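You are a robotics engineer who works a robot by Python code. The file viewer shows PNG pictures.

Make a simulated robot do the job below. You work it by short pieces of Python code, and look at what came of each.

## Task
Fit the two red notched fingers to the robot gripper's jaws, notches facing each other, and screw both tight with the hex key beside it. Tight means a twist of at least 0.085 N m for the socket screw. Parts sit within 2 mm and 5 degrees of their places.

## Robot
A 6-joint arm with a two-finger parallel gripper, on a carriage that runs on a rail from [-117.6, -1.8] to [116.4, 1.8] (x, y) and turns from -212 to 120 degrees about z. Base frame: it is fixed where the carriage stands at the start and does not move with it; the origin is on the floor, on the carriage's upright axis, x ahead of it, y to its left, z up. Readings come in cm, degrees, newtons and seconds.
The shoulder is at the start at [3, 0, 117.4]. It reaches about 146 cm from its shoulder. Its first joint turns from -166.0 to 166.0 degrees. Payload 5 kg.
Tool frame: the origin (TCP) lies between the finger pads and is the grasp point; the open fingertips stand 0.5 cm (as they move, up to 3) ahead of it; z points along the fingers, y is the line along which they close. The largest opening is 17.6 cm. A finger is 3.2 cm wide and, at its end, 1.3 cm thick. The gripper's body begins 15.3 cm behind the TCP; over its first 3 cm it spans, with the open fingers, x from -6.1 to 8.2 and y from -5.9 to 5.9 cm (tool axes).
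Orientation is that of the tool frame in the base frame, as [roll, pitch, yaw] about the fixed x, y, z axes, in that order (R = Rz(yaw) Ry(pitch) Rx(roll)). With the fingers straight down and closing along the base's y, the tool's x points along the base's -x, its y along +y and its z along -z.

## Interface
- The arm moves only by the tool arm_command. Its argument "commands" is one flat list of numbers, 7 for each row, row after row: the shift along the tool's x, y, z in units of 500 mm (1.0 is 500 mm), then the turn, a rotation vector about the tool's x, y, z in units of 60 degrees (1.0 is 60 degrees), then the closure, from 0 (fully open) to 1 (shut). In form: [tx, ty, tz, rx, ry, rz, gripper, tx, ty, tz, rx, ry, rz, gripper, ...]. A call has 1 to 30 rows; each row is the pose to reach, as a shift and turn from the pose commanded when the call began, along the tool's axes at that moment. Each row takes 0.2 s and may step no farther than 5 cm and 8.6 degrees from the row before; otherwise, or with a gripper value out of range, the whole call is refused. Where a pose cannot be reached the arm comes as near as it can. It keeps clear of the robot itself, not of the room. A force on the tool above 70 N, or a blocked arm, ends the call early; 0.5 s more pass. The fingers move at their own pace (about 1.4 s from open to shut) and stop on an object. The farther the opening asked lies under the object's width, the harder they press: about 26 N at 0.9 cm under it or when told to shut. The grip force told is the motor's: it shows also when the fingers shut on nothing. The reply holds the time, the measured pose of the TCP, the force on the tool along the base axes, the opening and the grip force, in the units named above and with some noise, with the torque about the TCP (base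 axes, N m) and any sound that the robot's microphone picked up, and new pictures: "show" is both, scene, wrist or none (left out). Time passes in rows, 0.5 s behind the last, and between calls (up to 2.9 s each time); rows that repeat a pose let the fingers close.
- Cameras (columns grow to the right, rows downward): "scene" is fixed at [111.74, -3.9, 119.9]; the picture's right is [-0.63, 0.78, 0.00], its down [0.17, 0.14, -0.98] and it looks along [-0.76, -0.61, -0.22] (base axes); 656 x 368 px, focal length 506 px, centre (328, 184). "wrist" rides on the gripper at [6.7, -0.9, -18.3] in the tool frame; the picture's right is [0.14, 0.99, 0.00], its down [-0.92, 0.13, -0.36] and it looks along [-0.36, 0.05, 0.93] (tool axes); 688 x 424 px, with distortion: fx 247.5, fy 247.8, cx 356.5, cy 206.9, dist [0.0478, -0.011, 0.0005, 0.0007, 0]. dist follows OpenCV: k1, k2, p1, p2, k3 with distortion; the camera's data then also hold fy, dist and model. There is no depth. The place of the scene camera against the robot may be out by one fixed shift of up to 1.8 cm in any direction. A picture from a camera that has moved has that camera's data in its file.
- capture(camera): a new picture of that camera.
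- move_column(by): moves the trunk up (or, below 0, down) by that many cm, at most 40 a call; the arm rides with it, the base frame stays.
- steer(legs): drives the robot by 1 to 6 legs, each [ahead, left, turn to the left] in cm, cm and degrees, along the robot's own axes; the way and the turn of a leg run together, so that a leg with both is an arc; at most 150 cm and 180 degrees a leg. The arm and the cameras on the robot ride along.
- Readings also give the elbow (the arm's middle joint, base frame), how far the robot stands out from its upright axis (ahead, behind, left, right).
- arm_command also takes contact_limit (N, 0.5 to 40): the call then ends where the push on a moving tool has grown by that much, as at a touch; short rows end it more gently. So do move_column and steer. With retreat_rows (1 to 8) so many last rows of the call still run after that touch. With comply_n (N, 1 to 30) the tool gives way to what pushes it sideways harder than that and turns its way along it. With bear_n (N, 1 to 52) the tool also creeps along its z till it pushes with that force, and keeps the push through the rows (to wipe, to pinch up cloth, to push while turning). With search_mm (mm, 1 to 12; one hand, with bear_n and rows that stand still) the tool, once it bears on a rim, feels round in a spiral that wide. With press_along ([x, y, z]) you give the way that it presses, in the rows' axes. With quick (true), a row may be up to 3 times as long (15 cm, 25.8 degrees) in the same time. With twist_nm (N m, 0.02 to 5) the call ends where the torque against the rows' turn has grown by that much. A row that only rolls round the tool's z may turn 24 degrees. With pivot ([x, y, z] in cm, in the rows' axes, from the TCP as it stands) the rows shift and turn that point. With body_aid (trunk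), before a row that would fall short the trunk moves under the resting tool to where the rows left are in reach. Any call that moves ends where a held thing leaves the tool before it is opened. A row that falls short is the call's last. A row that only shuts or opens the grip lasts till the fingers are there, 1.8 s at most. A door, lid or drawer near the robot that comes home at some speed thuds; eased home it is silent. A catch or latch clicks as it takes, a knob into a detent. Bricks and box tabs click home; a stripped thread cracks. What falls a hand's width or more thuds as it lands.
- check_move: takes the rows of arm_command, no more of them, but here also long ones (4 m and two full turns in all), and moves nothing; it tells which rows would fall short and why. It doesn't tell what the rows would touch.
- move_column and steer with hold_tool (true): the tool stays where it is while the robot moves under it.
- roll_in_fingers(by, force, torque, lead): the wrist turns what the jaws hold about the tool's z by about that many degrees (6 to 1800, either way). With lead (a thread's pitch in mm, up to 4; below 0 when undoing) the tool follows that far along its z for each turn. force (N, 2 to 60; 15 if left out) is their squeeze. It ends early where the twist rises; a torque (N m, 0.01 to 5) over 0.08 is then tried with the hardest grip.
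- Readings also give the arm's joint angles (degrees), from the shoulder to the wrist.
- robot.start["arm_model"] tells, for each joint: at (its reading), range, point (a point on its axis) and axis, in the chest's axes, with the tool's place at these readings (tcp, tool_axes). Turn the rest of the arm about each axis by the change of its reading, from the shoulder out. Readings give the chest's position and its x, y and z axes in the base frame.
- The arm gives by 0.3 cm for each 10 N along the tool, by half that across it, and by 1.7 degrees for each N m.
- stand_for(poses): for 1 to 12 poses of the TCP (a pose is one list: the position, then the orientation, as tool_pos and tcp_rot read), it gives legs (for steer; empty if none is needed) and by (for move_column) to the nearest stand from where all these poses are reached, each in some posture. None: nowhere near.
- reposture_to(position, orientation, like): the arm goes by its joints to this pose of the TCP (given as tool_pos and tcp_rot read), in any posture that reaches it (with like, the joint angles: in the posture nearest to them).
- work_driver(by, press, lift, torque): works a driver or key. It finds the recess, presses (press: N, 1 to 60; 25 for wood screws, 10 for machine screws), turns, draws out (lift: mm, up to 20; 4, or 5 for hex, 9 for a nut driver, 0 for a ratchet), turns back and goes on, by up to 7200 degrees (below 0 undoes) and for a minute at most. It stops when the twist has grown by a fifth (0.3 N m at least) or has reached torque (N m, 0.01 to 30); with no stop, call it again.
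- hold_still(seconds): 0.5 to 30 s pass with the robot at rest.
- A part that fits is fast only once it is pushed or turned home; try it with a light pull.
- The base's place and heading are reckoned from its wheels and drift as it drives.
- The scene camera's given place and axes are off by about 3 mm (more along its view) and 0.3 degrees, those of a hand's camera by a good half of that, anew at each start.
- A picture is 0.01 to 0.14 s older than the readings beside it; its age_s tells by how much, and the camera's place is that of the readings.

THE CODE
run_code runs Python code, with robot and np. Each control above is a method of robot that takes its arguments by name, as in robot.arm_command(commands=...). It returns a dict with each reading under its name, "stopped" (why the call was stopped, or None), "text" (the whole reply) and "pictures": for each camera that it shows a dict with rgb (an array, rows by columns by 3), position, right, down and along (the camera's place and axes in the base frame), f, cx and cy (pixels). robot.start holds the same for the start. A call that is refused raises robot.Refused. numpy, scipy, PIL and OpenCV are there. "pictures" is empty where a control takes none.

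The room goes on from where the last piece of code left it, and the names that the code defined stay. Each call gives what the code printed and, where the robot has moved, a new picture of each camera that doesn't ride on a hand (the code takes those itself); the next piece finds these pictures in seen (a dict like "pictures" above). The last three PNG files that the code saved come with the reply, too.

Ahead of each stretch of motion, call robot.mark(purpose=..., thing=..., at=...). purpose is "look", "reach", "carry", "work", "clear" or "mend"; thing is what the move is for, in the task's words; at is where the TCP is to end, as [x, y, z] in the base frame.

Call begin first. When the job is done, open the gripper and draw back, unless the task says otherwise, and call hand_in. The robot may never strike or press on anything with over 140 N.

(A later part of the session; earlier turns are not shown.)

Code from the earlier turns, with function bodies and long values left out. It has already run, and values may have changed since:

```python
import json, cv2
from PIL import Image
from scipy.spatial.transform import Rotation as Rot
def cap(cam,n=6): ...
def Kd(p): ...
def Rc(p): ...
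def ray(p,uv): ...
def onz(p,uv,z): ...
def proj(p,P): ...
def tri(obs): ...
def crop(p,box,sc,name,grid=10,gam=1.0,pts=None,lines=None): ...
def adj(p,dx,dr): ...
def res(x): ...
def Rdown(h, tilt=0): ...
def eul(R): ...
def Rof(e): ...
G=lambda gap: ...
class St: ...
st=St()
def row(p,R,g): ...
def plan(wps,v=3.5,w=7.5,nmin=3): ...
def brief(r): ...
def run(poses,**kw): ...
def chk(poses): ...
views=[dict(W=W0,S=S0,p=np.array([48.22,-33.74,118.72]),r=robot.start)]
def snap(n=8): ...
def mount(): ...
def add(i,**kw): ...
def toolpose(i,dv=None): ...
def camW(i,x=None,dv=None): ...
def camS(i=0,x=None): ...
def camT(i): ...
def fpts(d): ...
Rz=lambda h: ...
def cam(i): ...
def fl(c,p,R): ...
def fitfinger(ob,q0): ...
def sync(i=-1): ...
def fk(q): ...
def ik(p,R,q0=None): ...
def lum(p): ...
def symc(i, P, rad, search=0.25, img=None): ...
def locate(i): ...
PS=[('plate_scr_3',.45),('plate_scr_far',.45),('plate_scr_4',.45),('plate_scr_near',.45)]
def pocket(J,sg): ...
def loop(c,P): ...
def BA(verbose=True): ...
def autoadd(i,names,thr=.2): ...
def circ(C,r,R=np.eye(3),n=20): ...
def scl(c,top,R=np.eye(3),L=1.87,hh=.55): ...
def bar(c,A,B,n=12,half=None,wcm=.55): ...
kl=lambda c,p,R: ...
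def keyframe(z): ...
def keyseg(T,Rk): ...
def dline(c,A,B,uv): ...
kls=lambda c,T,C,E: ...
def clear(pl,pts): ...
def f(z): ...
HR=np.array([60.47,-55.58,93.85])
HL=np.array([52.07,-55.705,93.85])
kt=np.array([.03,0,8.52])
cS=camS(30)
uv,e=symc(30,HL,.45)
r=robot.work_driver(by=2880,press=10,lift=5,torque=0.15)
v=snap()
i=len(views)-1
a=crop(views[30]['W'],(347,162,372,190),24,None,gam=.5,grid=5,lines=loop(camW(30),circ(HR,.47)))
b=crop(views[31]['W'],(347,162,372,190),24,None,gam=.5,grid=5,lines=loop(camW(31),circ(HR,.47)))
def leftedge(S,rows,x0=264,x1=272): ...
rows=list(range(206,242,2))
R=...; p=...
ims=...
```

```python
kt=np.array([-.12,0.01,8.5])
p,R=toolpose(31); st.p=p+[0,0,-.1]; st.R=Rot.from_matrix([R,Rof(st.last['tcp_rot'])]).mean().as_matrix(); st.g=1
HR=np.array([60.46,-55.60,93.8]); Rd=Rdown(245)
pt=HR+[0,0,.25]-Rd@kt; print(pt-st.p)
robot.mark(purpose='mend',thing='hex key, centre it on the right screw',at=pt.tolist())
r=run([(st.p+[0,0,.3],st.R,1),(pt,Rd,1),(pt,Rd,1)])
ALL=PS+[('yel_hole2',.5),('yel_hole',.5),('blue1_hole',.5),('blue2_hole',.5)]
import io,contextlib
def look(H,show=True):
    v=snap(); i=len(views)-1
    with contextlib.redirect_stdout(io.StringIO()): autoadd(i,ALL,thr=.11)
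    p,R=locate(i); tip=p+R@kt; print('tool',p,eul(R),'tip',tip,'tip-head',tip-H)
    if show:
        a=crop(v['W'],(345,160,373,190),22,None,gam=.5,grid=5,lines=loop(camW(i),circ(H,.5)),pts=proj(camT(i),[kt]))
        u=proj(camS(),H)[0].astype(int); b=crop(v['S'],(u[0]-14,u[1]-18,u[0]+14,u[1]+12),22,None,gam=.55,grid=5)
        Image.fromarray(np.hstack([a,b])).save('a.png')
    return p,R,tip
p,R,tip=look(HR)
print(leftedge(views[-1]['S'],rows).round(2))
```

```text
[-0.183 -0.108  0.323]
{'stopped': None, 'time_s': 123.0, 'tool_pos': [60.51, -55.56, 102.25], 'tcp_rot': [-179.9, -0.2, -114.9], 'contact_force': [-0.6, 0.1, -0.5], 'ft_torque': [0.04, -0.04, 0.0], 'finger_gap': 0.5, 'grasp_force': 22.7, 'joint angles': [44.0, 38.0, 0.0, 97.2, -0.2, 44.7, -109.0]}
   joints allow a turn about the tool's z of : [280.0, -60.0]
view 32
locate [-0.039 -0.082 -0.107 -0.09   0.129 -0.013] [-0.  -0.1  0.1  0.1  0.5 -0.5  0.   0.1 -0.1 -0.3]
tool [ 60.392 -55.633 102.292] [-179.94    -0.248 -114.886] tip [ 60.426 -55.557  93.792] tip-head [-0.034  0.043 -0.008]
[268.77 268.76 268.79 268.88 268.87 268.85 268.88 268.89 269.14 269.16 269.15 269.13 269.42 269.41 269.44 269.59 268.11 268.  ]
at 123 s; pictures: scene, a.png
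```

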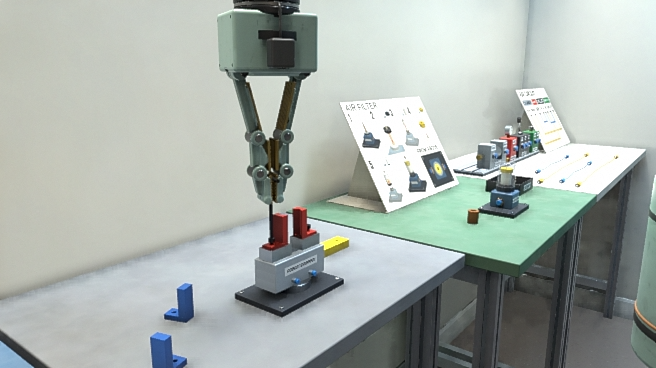

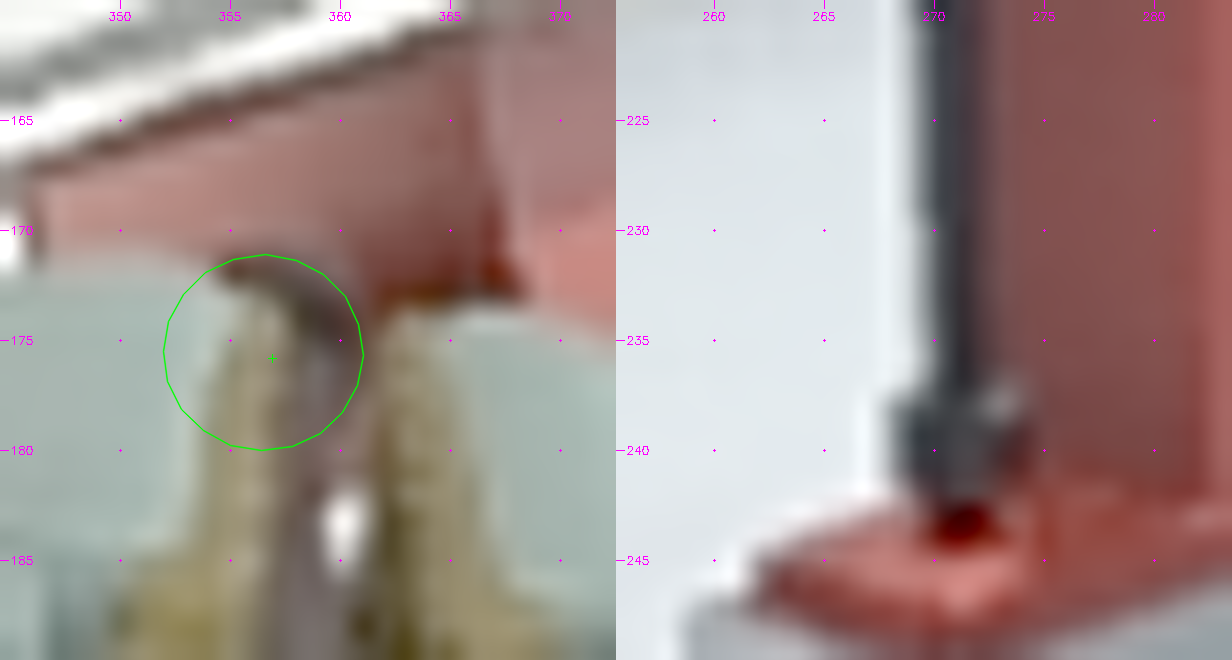

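```python
st.p=np.array([pt[0],pt[1],102.29])
robot.mark(purpose='work',thing='hex key into the right screw',at=(st.p-[0,0,.35]).tolist())
p0=st.p.copy()
r=run([(p0-[0,0,d],Rd,1) for d in (.06,.12,.18,.24,.3,.36,.42,.48,.54,.6)],contact_limit=3)
p,R,tip=look(HR)
```

```text
time_s: 125.4
tool_pos: [60.46, -55.63, 102.02]
tcp_rot: [-179.9, -0.2, -115.0]
contact_force: [-0.1, -1.4, 0.4]
ft_torque: [-0.02, -0.03, 0.0]
finger_gap: 0.5
grasp_force: 23.1
joint angles: [44.0, 38.2, 0.0, 97.4, -0.3, 44.3, -108.9]
elbow: [34.41, -30.3, 165.7]
joints allow a turn about the tool's z of: [280.0, -60.0]
trunk travel left (down, up): [-14.1, 20.9]
robot x, y, heading: [0.11, -0.17, -0.0]
stands out: [139.6, 140.8, 33.9, 64.2]
chest position: [-0.01, -0.02, 117.45]
chest axes: [[1.0, 0.0, 0.0], [0.0, 1.0, 0.0], [0.0, 0.0, 1.0]]
stopped in row 10: the force on the tool changed by as much as was asked; the commanded pose now lies on the row's line, as far along as the tool got
{'stopped': "stopped in row 10: the force on the tool changed by as much as was asked; the commanded pose now lies on the row's line, as far along as the tool got", 'time_s': 125.4, 'tool_pos': [60.46, -55.63, 102.02], 'tcp_rot': [-179.9, -0.2, -115.0], 'contact_force': [-0.1, -1.4, 0.4], 'ft_torque': [-0.02, -0.03, 0.0], 'finger_gap': 0.5, 'grasp_force': 23.1, 'joint angles': [44.0, 38.2, 0.0, 97.4, -0.3, 44.3, -108.9]}
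   joints allow a turn about the tool's z of : [280.0, -60.0]
   stopped in row 10 : the force on the tool changed by as much as was asked; the commanded pose now lies on the row's line, as far along as the tool got
view 33
locate [-0.082 -0.027 -0.105 -0.037  0.094 -0.029] [-0.1 -0.  -0.1  0.2  0.2 -0.2  0.5 -0.1  0.1 -0.1 -0.2 -0.2]
tool [ 60.385 -55.639 101.997] [-179.955   -0.155 -114.981] tip [ 60.423 -55.55   93.497] tip-head [-0.037  0.05  -0.303]
at 125 s; pictures: scene, a.png
```

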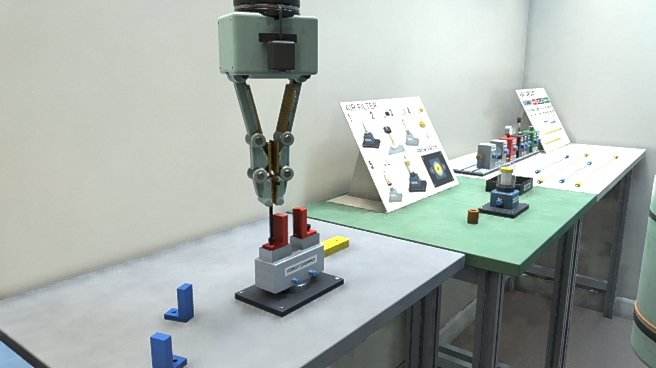

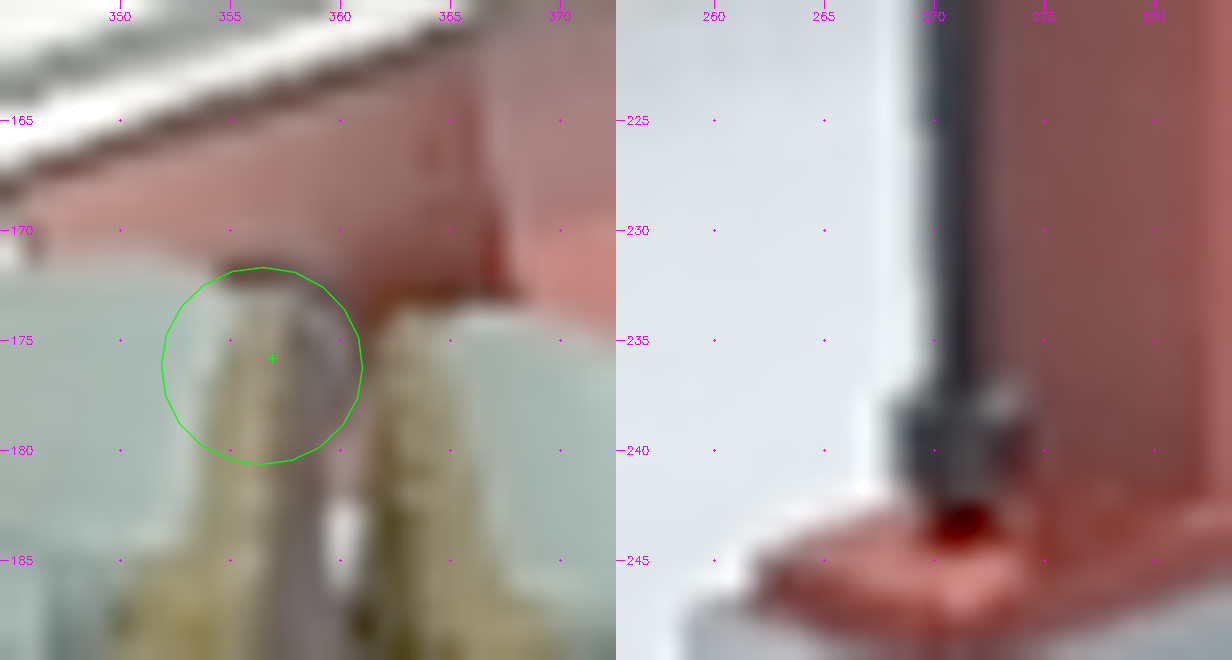

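```python
st.p=np.array([p0[0],p0[1],102.0]); st.R=Rd
def spin(seq,**kw):
    # seq: (dz along the tool, degrees about the tool's z), about the key's tip
    cmds=[float(x) for dz,a in seq for x in (0,0,dz/50,0,0,a/60,1)]
    r=robot.arm_command(commands=cmds,pivot=kt.tolist(),**kw); st.last=r
    dz,a=seq[-1]; tipc=st.p+st.R@(kt+[0,0,dz])
    if r['stopped']:
        st.R=Rdown(r['tcp_rot'][2]); tipc[2]=r['tool_pos'][2]-kt[2]
    else: st.R=st.R@Rz(a)
    st.p=tipc-st.R@kt; brief(r); return r
def ramp(total,step,n0=2):
    n=int(np.ceil(abs(total)/step))+n0
    sp=np.minimum(1,np.minimum(np.arange(n)+1,n-np.arange(n))/(n0+1.)); return np.cumsum(sp)/sp.sum()*total
robot.mark(purpose='work',thing='right socket screw, turn it in with the hex key',at=(st.p-[0,0,.45]).tolist())
r=spin([(.2,0)]+[(.2+.1*a/360,a) for a in ramp(264,15)],twist_nm=.15)
p,R,tip=look(HR)
```

```text
{'stopped': None, 'time_s': 130.0, 'tool_pos': [60.55, -55.62, 101.84], 'tcp_rot': [-180.0, 0.1, -18.5], 'contact_force': [-0.3, 0.5, 7.0], 'ft_torque': [0.12, 0.1, 0.0], 'finger_gap': 0.5, 'grasp_force': 22.6, 'joint angles': [43.9, 38.4, 0.0, 97.1, -0.1, 44.6, 154.7]}
   joints allow a turn about the tool's z of : [10.0, -320.0]
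view 34
locate [-0.079 -0.282 -0.141 -0.063 -0.16   0.077] [ 0.1  0.4 -0.2 -1.4  0.2  0.5  0.4  0.5  0.2 -0.5]
tool [ 60.522 -55.569 101.699] [-179.988   -0.027  -18.519] tip [ 60.41  -55.54   93.199] tip-head [-0.05   0.06  -0.601]
at 130 s; pictures: scene, a.png
```

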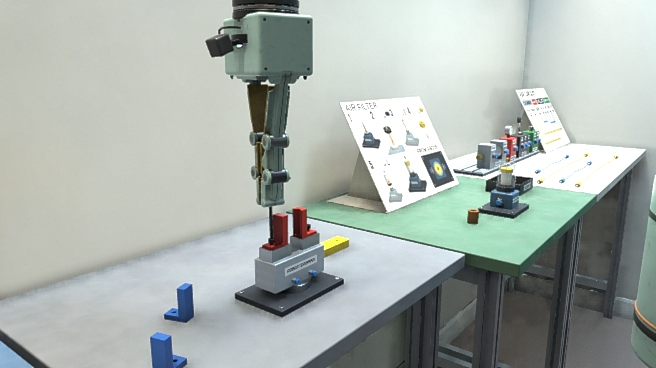

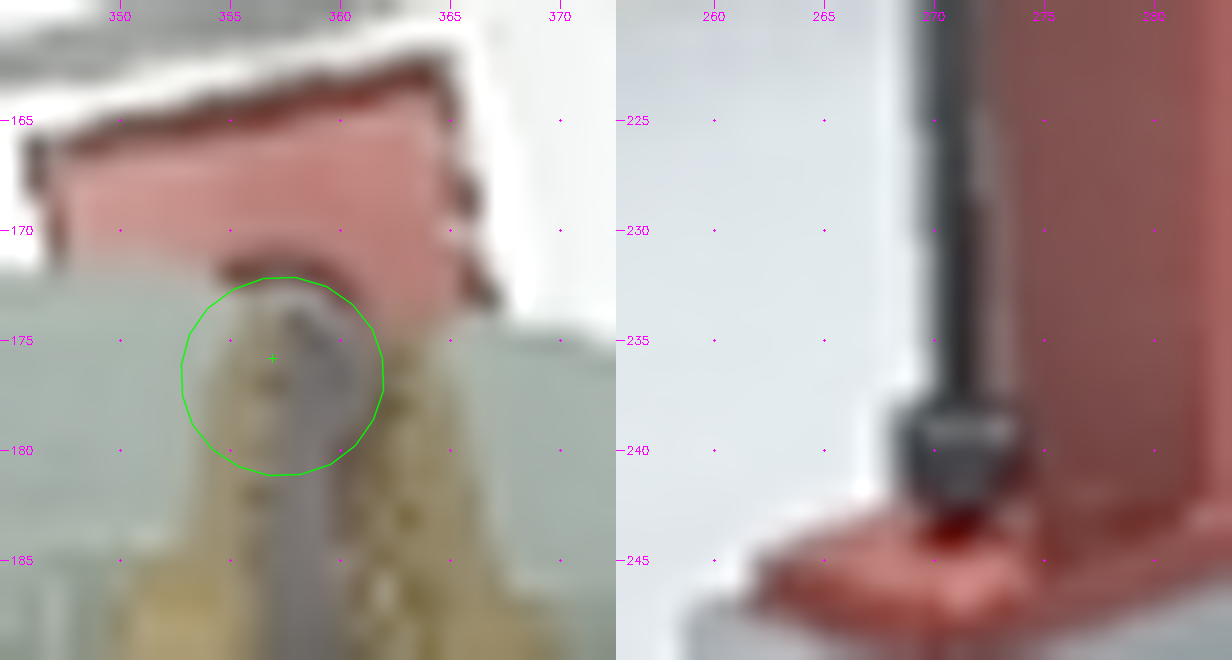

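```python
def rewind(pre=.2,back=6,nflat=5,shift=(0,0)):
    up=-(pre+.62)
    seq=[(-pre,-back),(up,-back)]+[(up,-back+a) for a in ramp(-60*nflat,23,1)]+[(up+.15,-back-60*nflat),(up+.35,-back-60*nflat),(-pre-.05,-back-60*nflat),(-pre-.05,-back-60*nflat)]
    s=st.R.T@np.array([shift[0],shift[1],0])
    cmds=[float(x) for dz,a in seq for x in (s[0]/50,s[1]/50,dz/50,0,0,a/60,1)]
    z0=st.last['tool_pos'][2]
    r=robot.arm_command(commands=cmds,pivot=kt.tolist()); st.last=r
    dz,a=seq[-1]; tipc=st.p+st.R@(kt+s+[0,0,dz]); st.R=st.R@Rz(a); st.p=tipc-st.R@kt; brief(r)
    ok=(not r['stopped']) and r.get('mean force',r['contact_force'])[2]<2.5
    print('in socket' if ok else 'NOT in', 'z',z0,r['tool_pos'][2],'cmd',st.p); return ok
def stroke(a=306,tw=.15,step=15):
    return spin([(.25,0)]+[(.25+.1*x/360,x) for x in ramp(a,step)],twist_nm=tw)
if rewind(shift=(-.01,.015)):
    r=stroke()
p,R,tip=look(HR)
```

```text
{'stopped': None, 'time_s': 135.1, 'tool_pos': [60.55, -55.67, 101.89], 'tcp_rot': [179.7, 0.0, -72.6], 'contact_force': [0.0, -1.0, 0.2], 'ft_torque': [-0.03, 0.0, -0.06], 'finger_gap': 0.5, 'grasp_force': 22.7, 'joint angles': [43.9, 38.4, 0.0, 96.9, -0.3, 44.8, -151.0]}
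   joints allow a turn about the tool's z of : [320.0, -20.0]
in socket z 101.84 101.89 cmd [ 60.495 -55.697 101.977]
{'stopped': None, 'time_s': 140.2, 'tool_pos': [60.6, -55.61, 101.7], 'tcp_rot': [179.8, -0.4, -19.2], 'contact_force': [-0.5, -2.8, 2.7], 'ft_torque': [-0.09, -0.09, 0.02], 'finger_gap': 0.5, 'grasp_force': 22.5, 'joint angles': [43.9, 38.2, 0.0, 97.7, -0.2, 43.6, 155.3]}
   joints allow a turn about the tool's z of : [10.0, -320.0]
view 35
locate [ 0.027 -0.176 -0.05   0.017  0.024 -0.082] [ 0.2 -0.1  0.1  0.  -0.   0.2]
tool [ 60.492 -55.484 101.724] [179.702  -0.35  -19.127] tip [ 60.41  -55.513  93.224] tip-head [-0.05   0.087 -0.576]
at 140 s; pictures: scene, a.png
```

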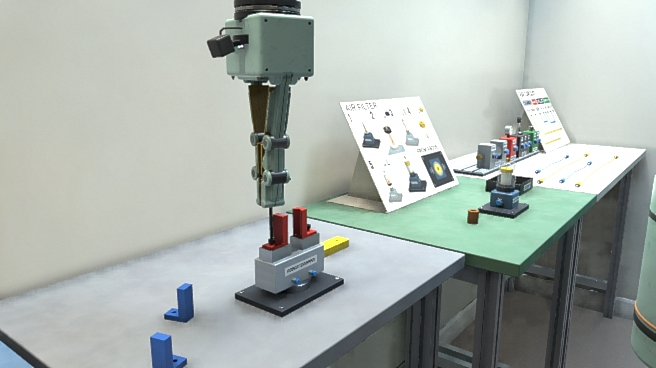

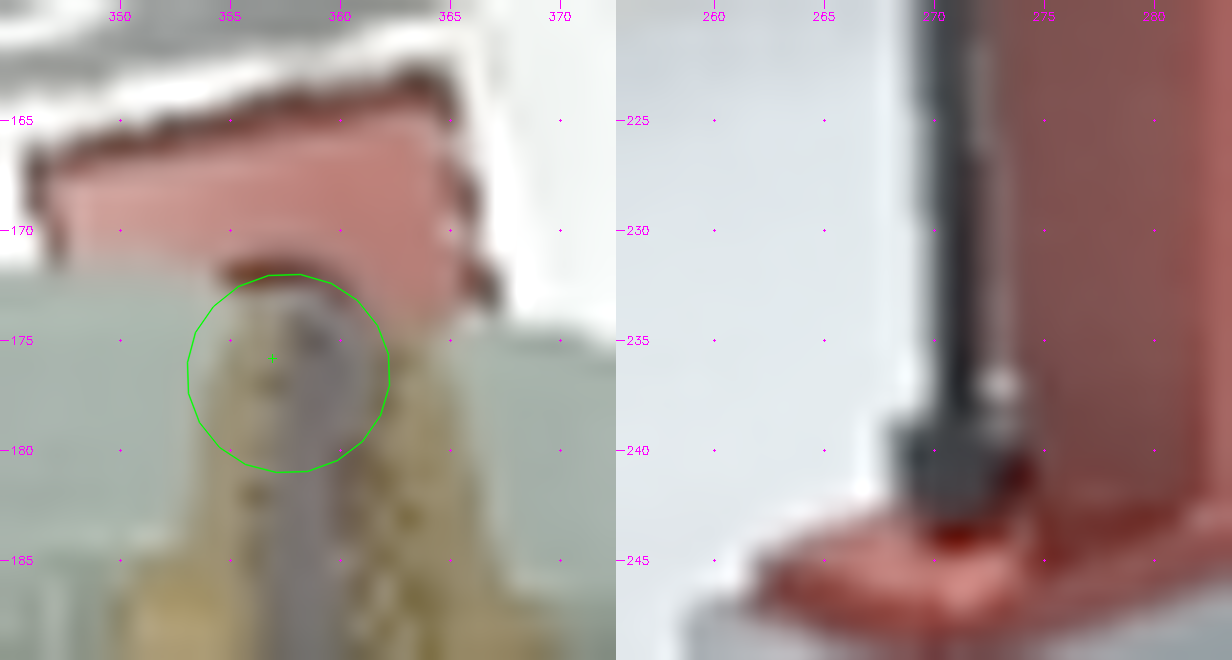

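```python
for k in range(4):
    if not rewind(shift=(.005,-.008) if k==0 else (0,0)): break
    r=stroke()
    if r['stopped']: print(r['text']); break
p,R,tip=look(HR)
```

```text
{'stopped': None, 'time_s': 145.2, 'tool_pos': [60.49, -55.62, 101.81], 'tcp_rot': [180.0, 0.0, -73.1], 'contact_force': [0.0, -0.1, 0.4], 'ft_torque': [0.0, 0.02, 0.0], 'finger_gap': 0.5, 'grasp_force': 22.8, 'joint angles': [44.1, 38.3, 0.0, 97.2, -0.1, 44.4, -150.9]}
   joints allow a turn about the tool's z of : [320.0, -20.0]
in socket z 101.7 101.81 cmd [ 60.5   -55.705 101.892]
{'stopped': None, 'time_s': 150.4, 'tool_pos': [60.6, -55.57, 101.68], 'tcp_rot': [179.8, 0.2, -19.1], 'contact_force': [1.1, -0.3, 5.5], 'ft_torque': [0.03, 0.0, 0.0], 'finger_gap': 0.5, 'grasp_force': 22.6, 'joint angles': [43.9, 38.5, 0.0, 97.1, -0.4, 44.4, 155.4]}
   joints allow a turn about the tool's z of : [10.0, -320.0]
{'stopped': None, 'time_s': 155.3, 'tool_pos': [60.6, -55.6, 101.72], 'tcp_rot': [179.7, -0.1, -73.2], 'contact_force': [0.5, -1.0, -0.5], 'ft_torque': [0.03, 0.04, 0.0], 'finger_gap': 0.5, 'grasp_force': 22.7, 'joint angles': [43.9, 38.5, 0.0, 97.2, -0.4, 44.4, -150.4]}
   joints allow a turn about the tool's z of : [320.0, -20.0]
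in socket z 101.68 101.72 cmd [ 60.5   -55.705 101.807]
{'stopped': None, 'time_s': 160.5, 'tool_pos': [60.59, -55.52, 101.52], 'tcp_rot': [179.7, -0.2, -18.8], 'contact_force': [-0.4, -1.2, 4.0], 'ft_torque': [0.01, 0.01, 0.01], 'finger_gap': 0.5, 'grasp_force': 23.1, 'joint angles': [44.0, 38.4, 0.0, 97.5, -0.1, 43.8, 154.9]}
   joints allow a turn about the tool's z of : [10.0, -320.0]
{'stopped': None, 'time_s': 165.5, 'tool_pos': [60.42, -55.63, 101.69], 'tcp_rot': [180.0, 0.0, -72.7], 'contact_force': [0.3, 0.1, -0.1], 'ft_torque': [0.0, 0.0, 0.03], 'finger_gap': 0.5, 'grasp_force': 22.7, 'joint angles': [44.1, 38.5, 0.0, 97.2, 0.0, 44.3, -151.3]}
   joints allow a turn about the tool's z of : [320.0, -20.0]
in socket z 101.52 101.69 cmd [ 60.5   -55.705 101.722]
{'stopped': None, 'time_s': 170.7, 'tool_pos': [60.5, -55.68, 101.44], 'tcp_rot': [180.0, 0.0, -19.0], 'contact_force': [-1.2, -0.2, 1.7], 'ft_torque': [-0.04, -0.03, 0.0], 'finger_gap': 0.5, 'grasp_force': 22.8, 'joint angles': [44.0, 38.6, 0.0, 97.2, 0.0, 44.1, 155.1]}
   joints allow a turn about the tool's z of : [10.0, -320.0]
{'stopped': None, 'time_s': 175.5, 'tool_pos': [60.53, -55.6, 101.7], 'tcp_rot': [179.8, -0.2, -72.8], 'contact_force': [0.0, -1.1, 1.8], 'ft_torque': [-0.06, -0.02, 0.03], 'finger_gap': 0.5, 'grasp_force': 22.9, 'joint angles': [43.9, 38.4, 0.0, 97.3, -0.4, 44.2, -150.9]}
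   joints allow a turn about the tool's z of : [320.0, -20.0]
in socket z 101.44 101.7 cmd [ 60.5   -55.705 101.637]
{'stopped': 'stopped in row 16: the torque grew by the amount asked; the commanded pose is now the measured one', 'time_s': 179.1, 'tool_pos': [60.4, -55.35, 101.35], 'tcp_rot': [-179.9, 0.1, 111.1], 'contact_force': [1.0, 0.3, 0.3], 'ft_torque': [0.02, 0.01, -0.05], 'finger_gap': 0.56, 'grasp_force': 23.0, 'joint angles': [44.0, 38.4, 0.0, 97.7, 0.0, 43.7, 24.9]}
   joints allow a turn about the tool's z of : [140.0, -190.0]
   stopped in row 16 : the torque grew by the amount asked; the commanded pose is now the measured one
time_s: 179.1
tool_pos: [60.4, -55.35, 101.35]
tcp_rot: [-179.9, 0.1, 111.1]
contact_force: [1.0, 0.3, 0.3]
ft_torque: [0.02, 0.01, -0.05]
finger_gap: 0.56
grasp_force: 23.0
joint angles: [44.0, 38.4, 0.0, 97.7, 0.0, 43.7, 24.9]
elbow: [34.62, -30.63, 165.78]
joints allow a turn about the tool's z of: [140.0, -190.0]
trunk travel left (down, up): [-14.1, 20.9]
robot x, y, heading: [0.11, -0.17, -0.0]
stands out: [139.6, 140.8, 33.9, 62.6]
chest position: [-0.02, -0.02, 117.45]
chest axes: [[1.0, 0.0, 0.0], [0.0, 1.0, 0.0], [0.0, 0.0, 1.0]]
stopped in row 16: the torque grew by the amount asked; the commanded pose is now the measured one
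view 36
locate [ 0.101 -0.103 -0.096 -0.108  0.091 -0.004] [-0.1  0.2 -0.   0.3 -0.  -0.2 -0.2 -0.2 -0.1  0.2  0.2  0.1]
tool [ 60.325 -55.425 101.404] [-179.997    0.188  111.184] tip [ 60.387 -55.559  92.904] tip-head [-0.073  0.041 -0.896]
at 179 s; pictures: scene, a.png
```

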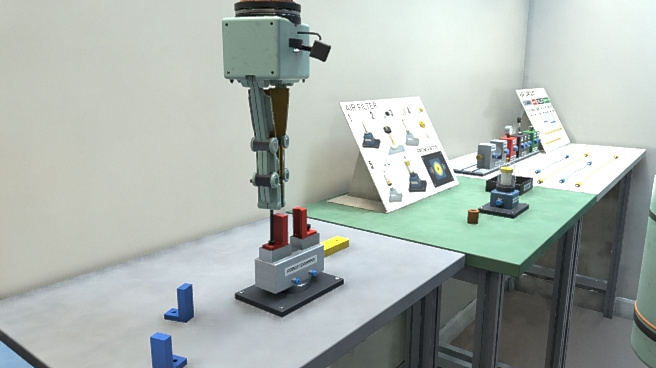

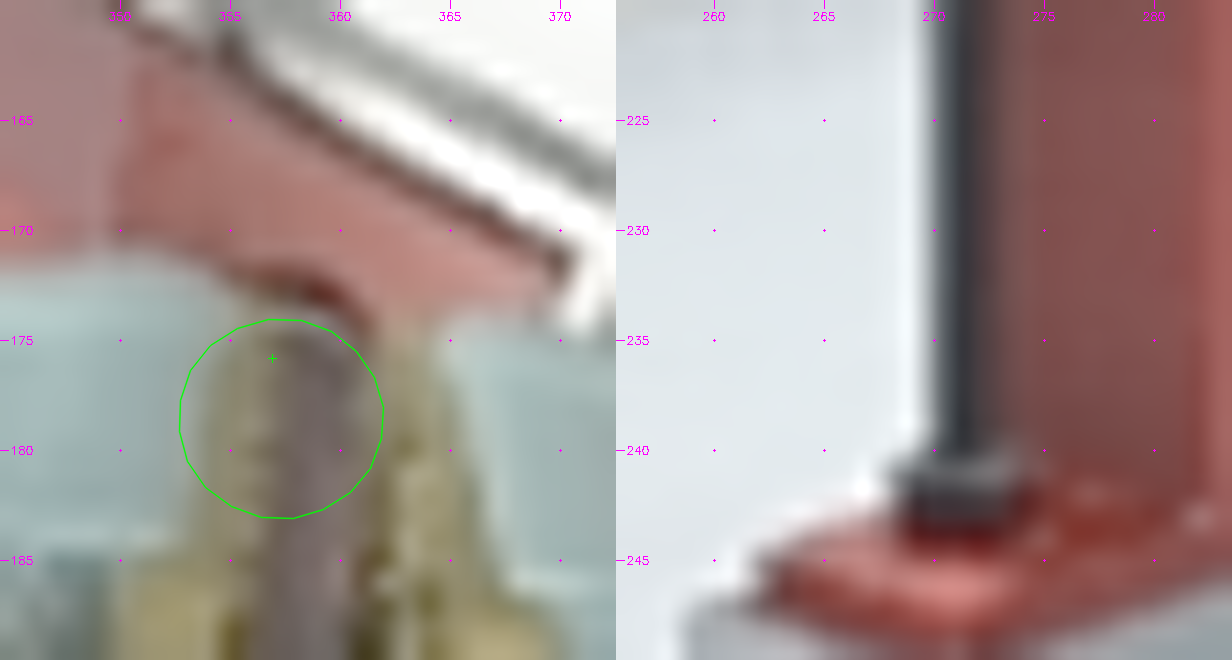

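```python
def resync(p,R): st.p=(p+np.array(st.last['tool_pos']))/2; st.R=Rot.from_matrix([R,Rof(st.last['tcp_rot'])]).mean().as_matrix()
resync(p,R)
def snug(goal=.14,n=8):
    for k in range(n):
        r=spin([(.12 if k==0 else 0,1.5)],twist_nm=.25)
        if r['stopped'] or r['ft_torque'][2]>=goal: break
    return r
r=snug(); print(r['text'])
p,R,tip=look(HR-[0,0,.42])
crop(views[-1]['W'],(325,145,395,255),9,'b.png',gam=.7,lines=kls(camT(30),*keyseg(kt,np.eye(3))))
```

```text
{'stopped': None, 'time_s': 179.6, 'tool_pos': [60.43, -55.35, 101.34], 'tcp_rot': [-179.8, 0.0, 110.1], 'contact_force': [-0.2, -0.9, 1.5], 'ft_torque': [0.14, -0.09, 0.0], 'finger_gap': 0.56, 'grasp_force': 23.2, 'joint angles': [44.0, 38.5, 0.0, 97.6, -0.1, 43.9, 26.0]}
   joints allow a turn about the tool's z of : [140.0, -200.0]
{'stopped': None, 'time_s': 180.1, 'tool_pos': [60.45, -55.33, 101.34], 'tcp_rot': [-179.8, 0.1, 108.4], 'contact_force': [0.7, 0.0, 2.7], 'ft_torque': [0.04, -0.05, 0.01], 'finger_gap': 0.56, 'grasp_force': 22.9, 'joint angles': [43.9, 38.5, 0.0, 97.6, -0.3, 43.9, 27.9]}
   joints allow a turn about the tool's z of : [140.0, -200.0]
{'stopped': None, 'time_s': 180.5, 'tool_pos': [60.46, -55.32, 101.41], 'tcp_rot': [-179.8, 0.0, 106.9], 'contact_force': [0.8, 0.3, 1.8], 'ft_torque': [0.02, -0.02, 0.04], 'finger_gap': 0.56, 'grasp_force': 22.8, 'joint angles': [43.9, 38.5, 0.0, 97.6, -0.3, 43.8, 29.5]}
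   joints allow a turn about the tool's z of : [140.0, -200.0]
{'stopped': None, 'time_s': 180.9, 'tool_pos': [60.44, -55.34, 101.41], 'tcp_rot': [-179.9, 0.1, 105.4], 'contact_force': [1.8, 1.2, 2.8], 'ft_torque': [0.09, -0.12, 0.05], 'finger_gap': 0.56, 'grasp_force': 22.2, 'joint angles': [44.0, 38.5, 0.0, 97.7, -0.2, 43.8, 30.7]}
   joints allow a turn about the tool's z of : [140.0, -200.0]
{'stopped': None, 'time_s': 181.3, 'tool_pos': [60.46, -55.33, 101.4], 'tcp_rot': [-179.6, 0.2, 103.9], 'contact_force': [1.2, -0.4, 2.1], 'ft_torque': [0.06, 0.01, 0.1], 'finger_gap': 0.56, 'grasp_force': 22.8, 'joint angles': [43.8, 38.5, 0.0, 97.6, -0.7, 43.9, 32.7]}
   joints allow a turn about the tool's z of : [140.0, -200.0]
{'stopped': None, 'time_s': 181.8, 'tool_pos': [60.44, -55.33, 101.4], 'tcp_rot': [-179.7, 0.2, 102.7], 'contact_force': [-1.0, -2.5, 2.2], 'ft_torque': [-0.08, 0.17, 0.13], 'finger_gap': 0.56, 'grasp_force': 23.0, 'joint angles': [43.8, 38.5, 0.0, 97.7, -0.6, 43.8, 33.8]}
   joints allow a turn about the tool's z of : [130.0, -200.0]
{'stopped': None, 'time_s': 182.3, 'tool_pos': [60.48, -55.34, 101.4], 'tcp_rot': [-179.4, 0.1, 101.5], 'contact_force': [-0.5, -0.7, 3.3], 'ft_torque': [0.08, 0.1, 0.19], 'finger_gap': 0.56, 'grasp_force': 23.2, 'joint angles': [43.7, 38.6, 0.0, 97.3, -0.9, 44.3, 35.4]}
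   joints allow a turn about the tool's z of : [130.0, -200.0]
time_s: 182.3
tool_pos: [60.48, -55.34, 101.4]
tcp_rot: [-179.4, 0.1, 101.5]
contact_force: [-0.5, -0.7, 3.3]
ft_torque: [0.08, 0.1, 0.19]
finger_gap: 0.56
grasp_force: 23.2
joint angles: [43.7, 38.6, 0.0, 97.3, -0.9, 44.3, 35.4]
elbow: [34.59, -30.45, 165.36]
joints allow a turn about the tool's z of: [130.0, -200.0]
trunk travel left (down, up): [-14.1, 20.9]
robot x, y, heading: [0.11, -0.17, -0.0]
stands out: [139.6, 140.8, 33.9, 62.5]
chest position: [-0.01, -0.02, 117.45]
chest axes: [[1.0, 0.0, 0.0], [0.0, 1.0, 0.0], [0.0, 0.0, 1.0]]
view 37
locate [ 0.146 -0.038 -0.04  -0.013  0.006  0.03 ] [ 0.2  0.3  0.1  0.2 -0.1 -0.1 -0.2 -0.3  0.1  0.3]
tool [ 60.393 -55.428 101.403] [-179.358    0.241  101.616] tip [ 60.341 -55.598  92.904] tip-head [-0.119  0.002 -0.476]
at 182 s; pictures: scene, a.png, b.png
```

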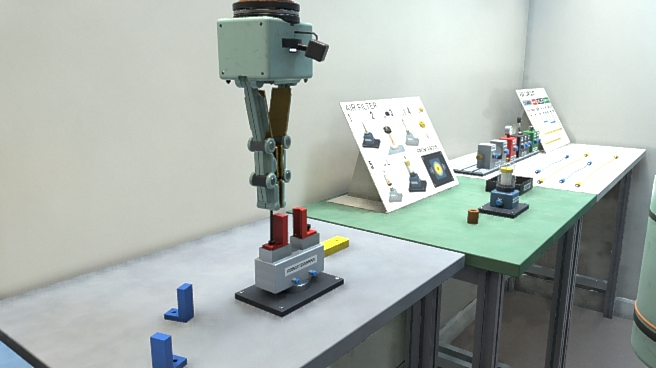

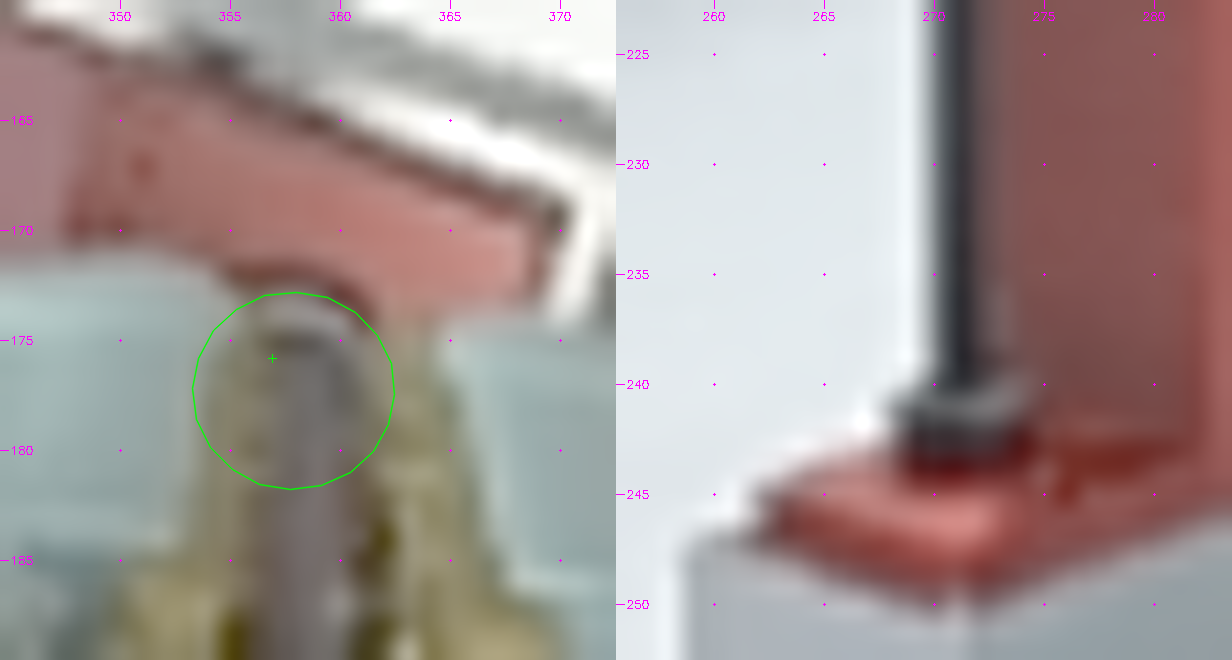

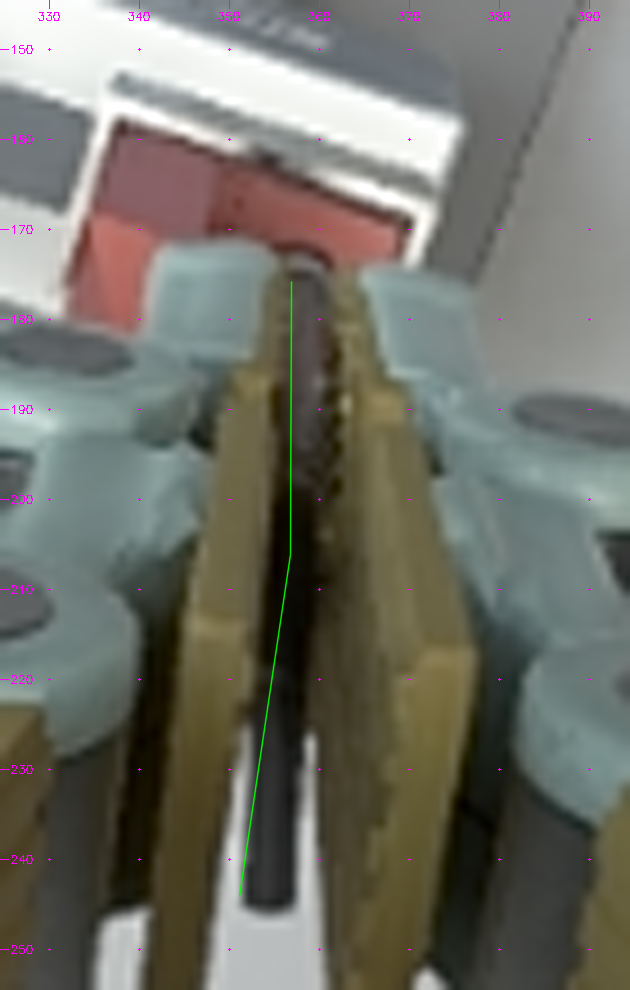

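```python
def rect(i,Cn,half=.7,n=280,gam=.6):
    g=np.linspace(-half,half,n); X,Y=np.meshgrid(g,-g); c=camW(i)
    uv=proj(c,np.c_[X.ravel()+Cn[0],Y.ravel()+Cn[1],np.full(n*n,Cn[2])]).reshape(n,n,2).astype(np.float32)
    im=cv2.remap(c['rgb'].astype(np.float32),uv[...,0],uv[...,1],cv2.INTER_CUBIC)
    return (255*(np.clip(im,0,255)/255)**gam).astype(np.uint8)
ims=[]
for k in (21,22,28,30,31,33,36,37):
    im=rect(k,HL).copy()
    for a in range(6):
        t=np.radians(36+60*a); cv2.circle(im,(int(140+200*.35*np.cos(t)),int(140-200*.35*np.sin(t))),2,(0,255,0),-1)
    cv2.putText(im,str(k),(5,20),0,.6,(255,255,0),1); ims.append(im)
Image.fromarray(np.vstack([np.hstack(ims[:4]),np.hstack(ims[4:])])).save('a.png')
```

```text
at 182 s; pictures: a.png
```

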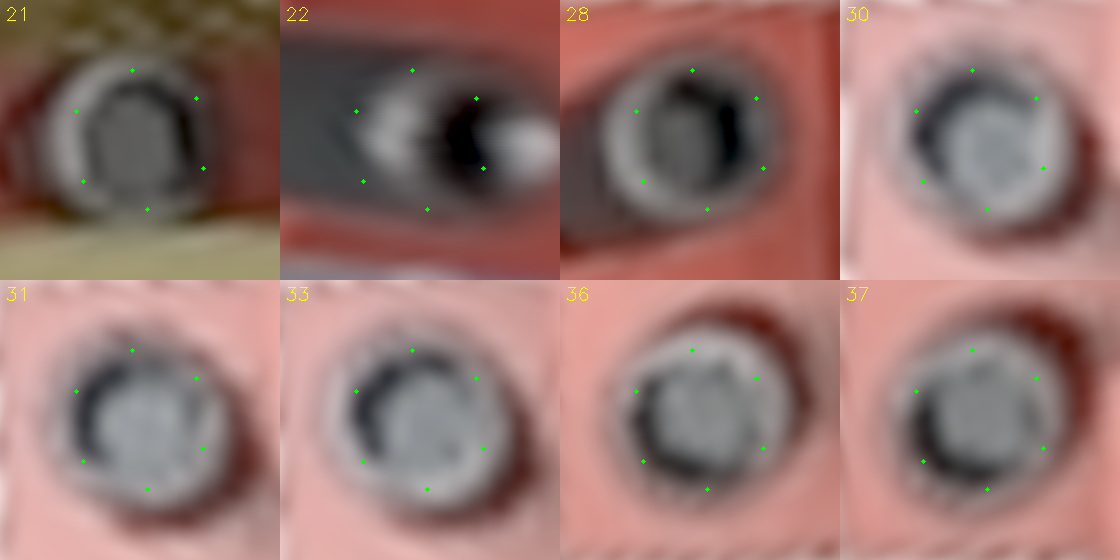

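```python
robot.mark(purpose='clear',thing='hex key out of the right screw',at=(st.p+[0,0,1]).tolist())
r=spin([(-.1,-4),(-.15,-8),(-.5,-8),(-1.1,-8)])
HL=np.array([52.07,-55.705,93.88]); Rd=Rdown(273); pt=HL+[0,0,.45]-Rd@kt
if not r['stopped'] and r['finger_gap']>.4:
    robot.mark(purpose='carry',thing='hex key to the left screw',at=pt.tolist())
    pl=plan([(st.p+[.2,0,3.5],Rdown(140),1),((59,-55.6,107.3),Rdown(165),1),((53.5,-55.7,107.3),Rdown(215),1),(pt+[-.2,0,3.2],Rdown(243),1),(pt,Rd,1)],v=1.5,w=8)
    pl+=[pl[-1]]*2
    r=run(pl)
p,R,tip=look(HL); print(st.p)
crop(views[-1]['W'],(325,145,395,255),9,'b.png',gam=.7,lines=kls(camT(30),*keyseg(kt,np.eye(3))))
crop(views[-1]['S'],(250,160,335,260),10,'c.png',gam=.8,lines=kls(camS(),*keyseg(tip,R)))
```

```text
{'stopped': None, 'time_s': 183.5, 'tool_pos': [60.46, -55.28, 102.26], 'tcp_rot': [-179.8, 0.0, 108.8], 'contact_force': [0.5, -0.4, -0.8], 'ft_torque': [-0.02, -0.03, 0.02], 'finger_gap': 0.56, 'grasp_force': 22.8, 'joint angles': [43.8, 38.0, 0.0, 97.3, -0.4, 44.9, 27.6]}
   joints allow a turn about the tool's z of : [140.0, -200.0]
{'stopped': None, 'time_s': 188.9, 'tool_pos': [52.01, -55.77, 102.85], 'tcp_rot': [179.6, 0.2, -86.8], 'contact_force': [0.5, -0.8, -0.7], 'ft_torque': [0.06, 0.04, 0.02], 'finger_gap': 0.48, 'grasp_force': 22.8, 'joint angles': [48.5, 34.2, 0.0, 104.8, -0.4, 41.3, -141.5]}
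   mean force : [0.09, 0.05, -0.25]
   joints allow a turn about the tool's z of : [310.0, -30.0]
view 38
locate [-0.056 -0.033 -0.059  0.023 -0.016 -0.038] [-0.3  0.1  0.  -0.2  0.4 -0.2  0.   0.3 -0.1 -0.1 -0.2 -0.2]
tool [ 52.109 -55.809 102.793] [179.615   0.137 -86.742] tip [ 52.034 -55.673  94.294] tip-head [-0.036  0.032  0.414]
[ 52.086 -55.824 102.83 ]
at 189 s; pictures: scene, a.png, b.png, c.png
```

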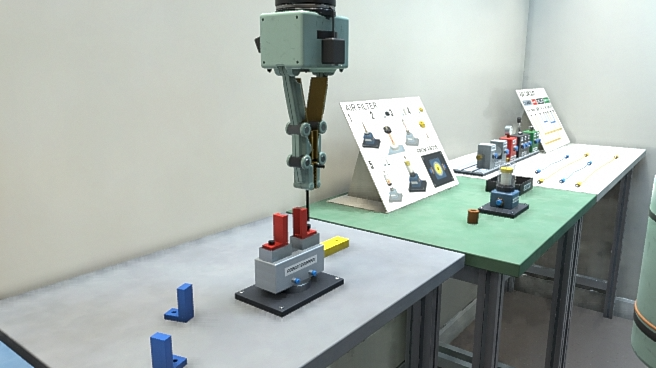

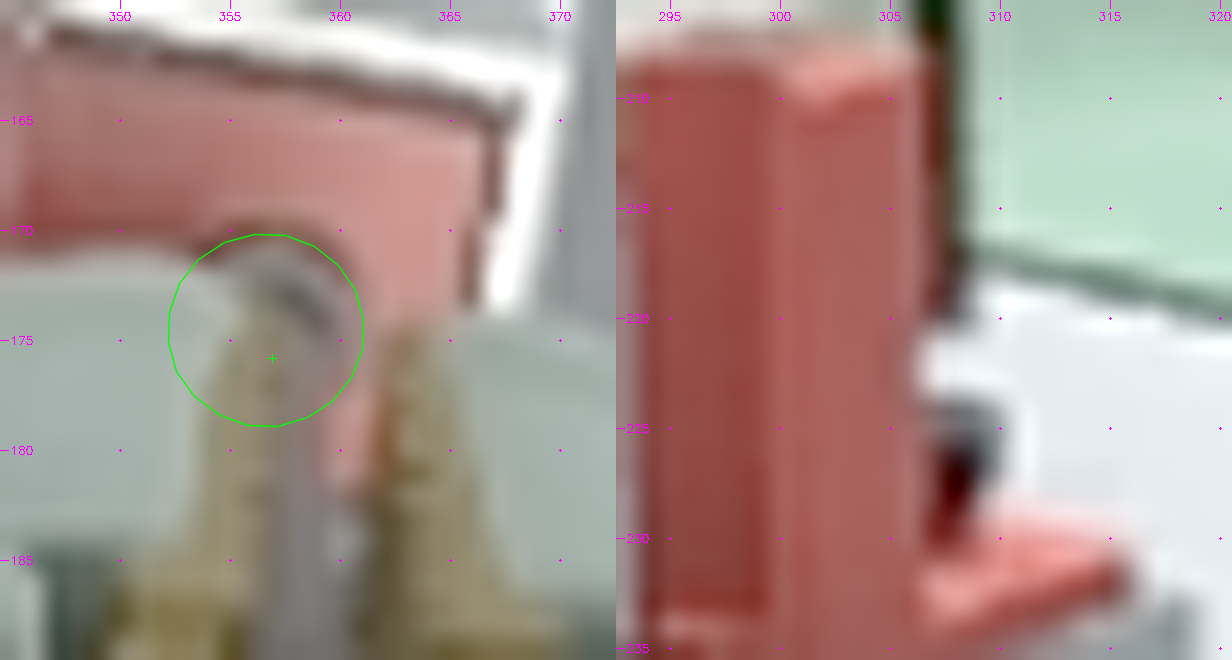

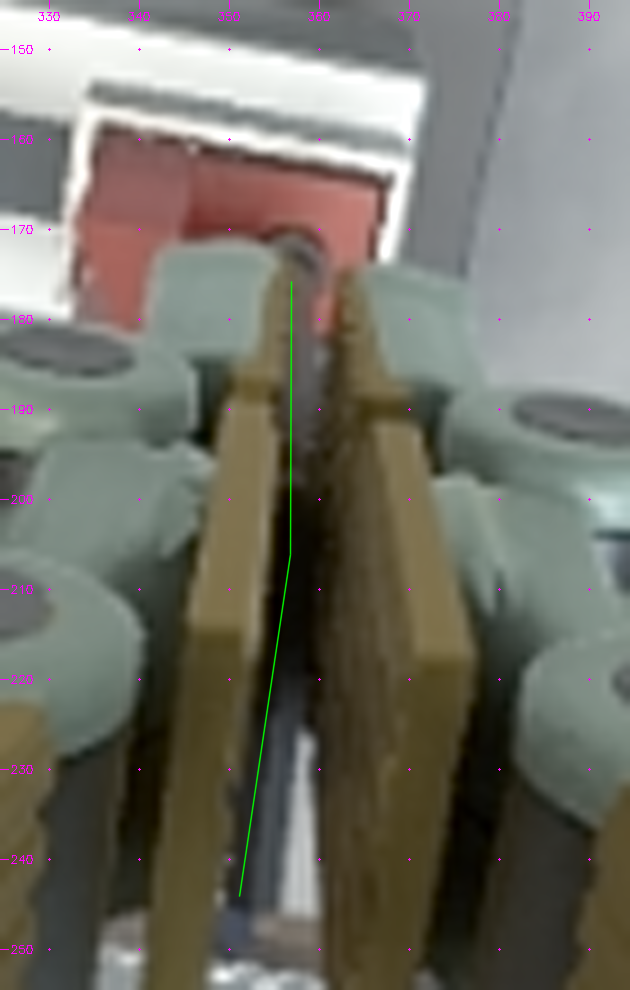

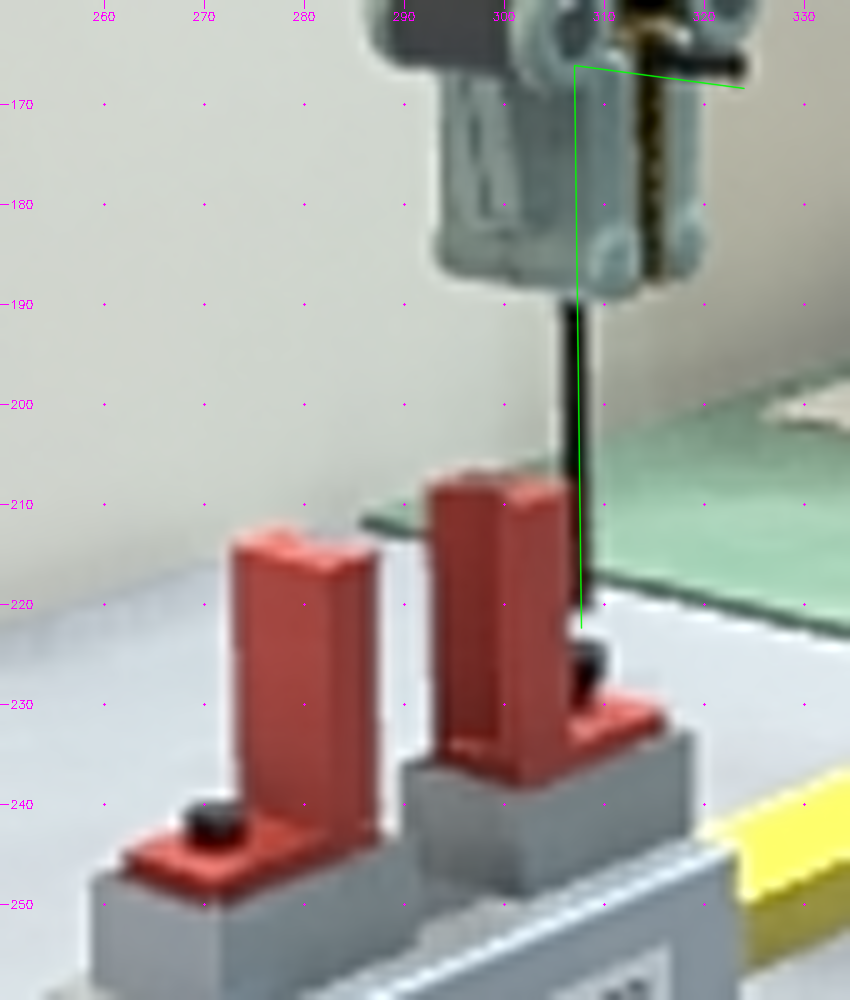

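```python
cS=camS(38); b=bar(cS,tip+[0,0,2.7],tip+[0,0,5.0],n=8,half=4); print(dline(cS,tip,tip-R[:,2],np.array([x[0] for x in b])),[round(x[1],1) for x in b],proj(cS,HL))
kt=np.array([-.1,.01,8.3])
robot.mark(purpose='work',thing='hex key into the left screw',at=(st.p-[0,0,1.0]).tolist())
p0=st.p+[0,0,0]
r=run([(p0-[0,0,d],Rd,1) for d in (.2,.4,.52,.62,.7,.78,.86,.94,1.02,1.1,1.18,1.26,1.34)],contact_limit=3)
p,R,tip=look(HL)
```

```text
[-0.399 -0.386 -0.374 -0.411 -0.399 -0.386 -0.374 -0.411] [np.float64(2.4), np.float64(2.4), np.float64(2.2), np.float64(2.3), np.float64(2.5), np.float64(2.3), np.float64(2.3), np.float64(2.2)] [[307.379 224.829]]
time_s: 190.6
tool_pos: [52.03, -55.92, 102.17]
tcp_rot: [179.7, 0.1, -86.7]
contact_force: [-0.3, -0.6, -0.1]
ft_torque: [0.02, -0.02, -0.01]
finger_gap: 0.48
grasp_force: 23.2
joint angles: [48.6, 34.5, 0.0, 104.9, -0.4, 40.7, -141.6]
elbow: [29.79, -30.07, 168.33]
joints allow a turn about the tool's z of: [310.0, -30.0]
trunk travel left (down, up): [-14.1, 20.9]
robot x, y, heading: [0.11, -0.17, -0.0]
stands out: [139.6, 140.8, 33.9, 64.9]
chest position: [-0.01, -0.02, 117.45]
chest axes: [[1.0, 0.0, 0.0], [0.0, 1.0, 0.0], [0.0, 0.0, 1.0]]
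stopped in row 6: the force on the tool changed by as much as was asked; the commanded pose now lies on the row's line, as far along as the tool got
{'stopped': "stopped in row 6: the force on the tool changed by as much as was asked; the commanded pose now lies on the row's line, as far along as the tool got", 'time_s': 190.6, 'tool_pos': [52.03, -55.92, 102.17], 'tcp_rot': [179.7, 0.1, -86.7], 'contact_force': [-0.3, -0.6, -0.1], 'ft_torque': [0.02, -0.02, -0.01], 'finger_gap': 0.48, 'grasp_force': 23.2, 'joint angles': [48.6, 34.5, 0.0, 104.9, -0.4, 40.7, -141.6]}
   joints allow a turn about the tool's z of : [310.0, -30.0]
   stopped in row 6 : the force on the tool changed by as much as was asked; the commanded pose now lies on the row's line, as far along as the tool got
view 39
locate [-0.141 -0.037 -0.089  0.009  0.021  0.003] [-0.2  0.1  0.1  0.   0.4 -0.1 -0.2  0.2  0.1 -0.3]
tool [ 52.091 -55.931 102.219] [179.654   0.091 -86.731] tip [ 52.025 -55.821  93.92 ] tip-head [-0.045 -0.116  0.04 ]
at 191 s; pictures: scene, a.png
```

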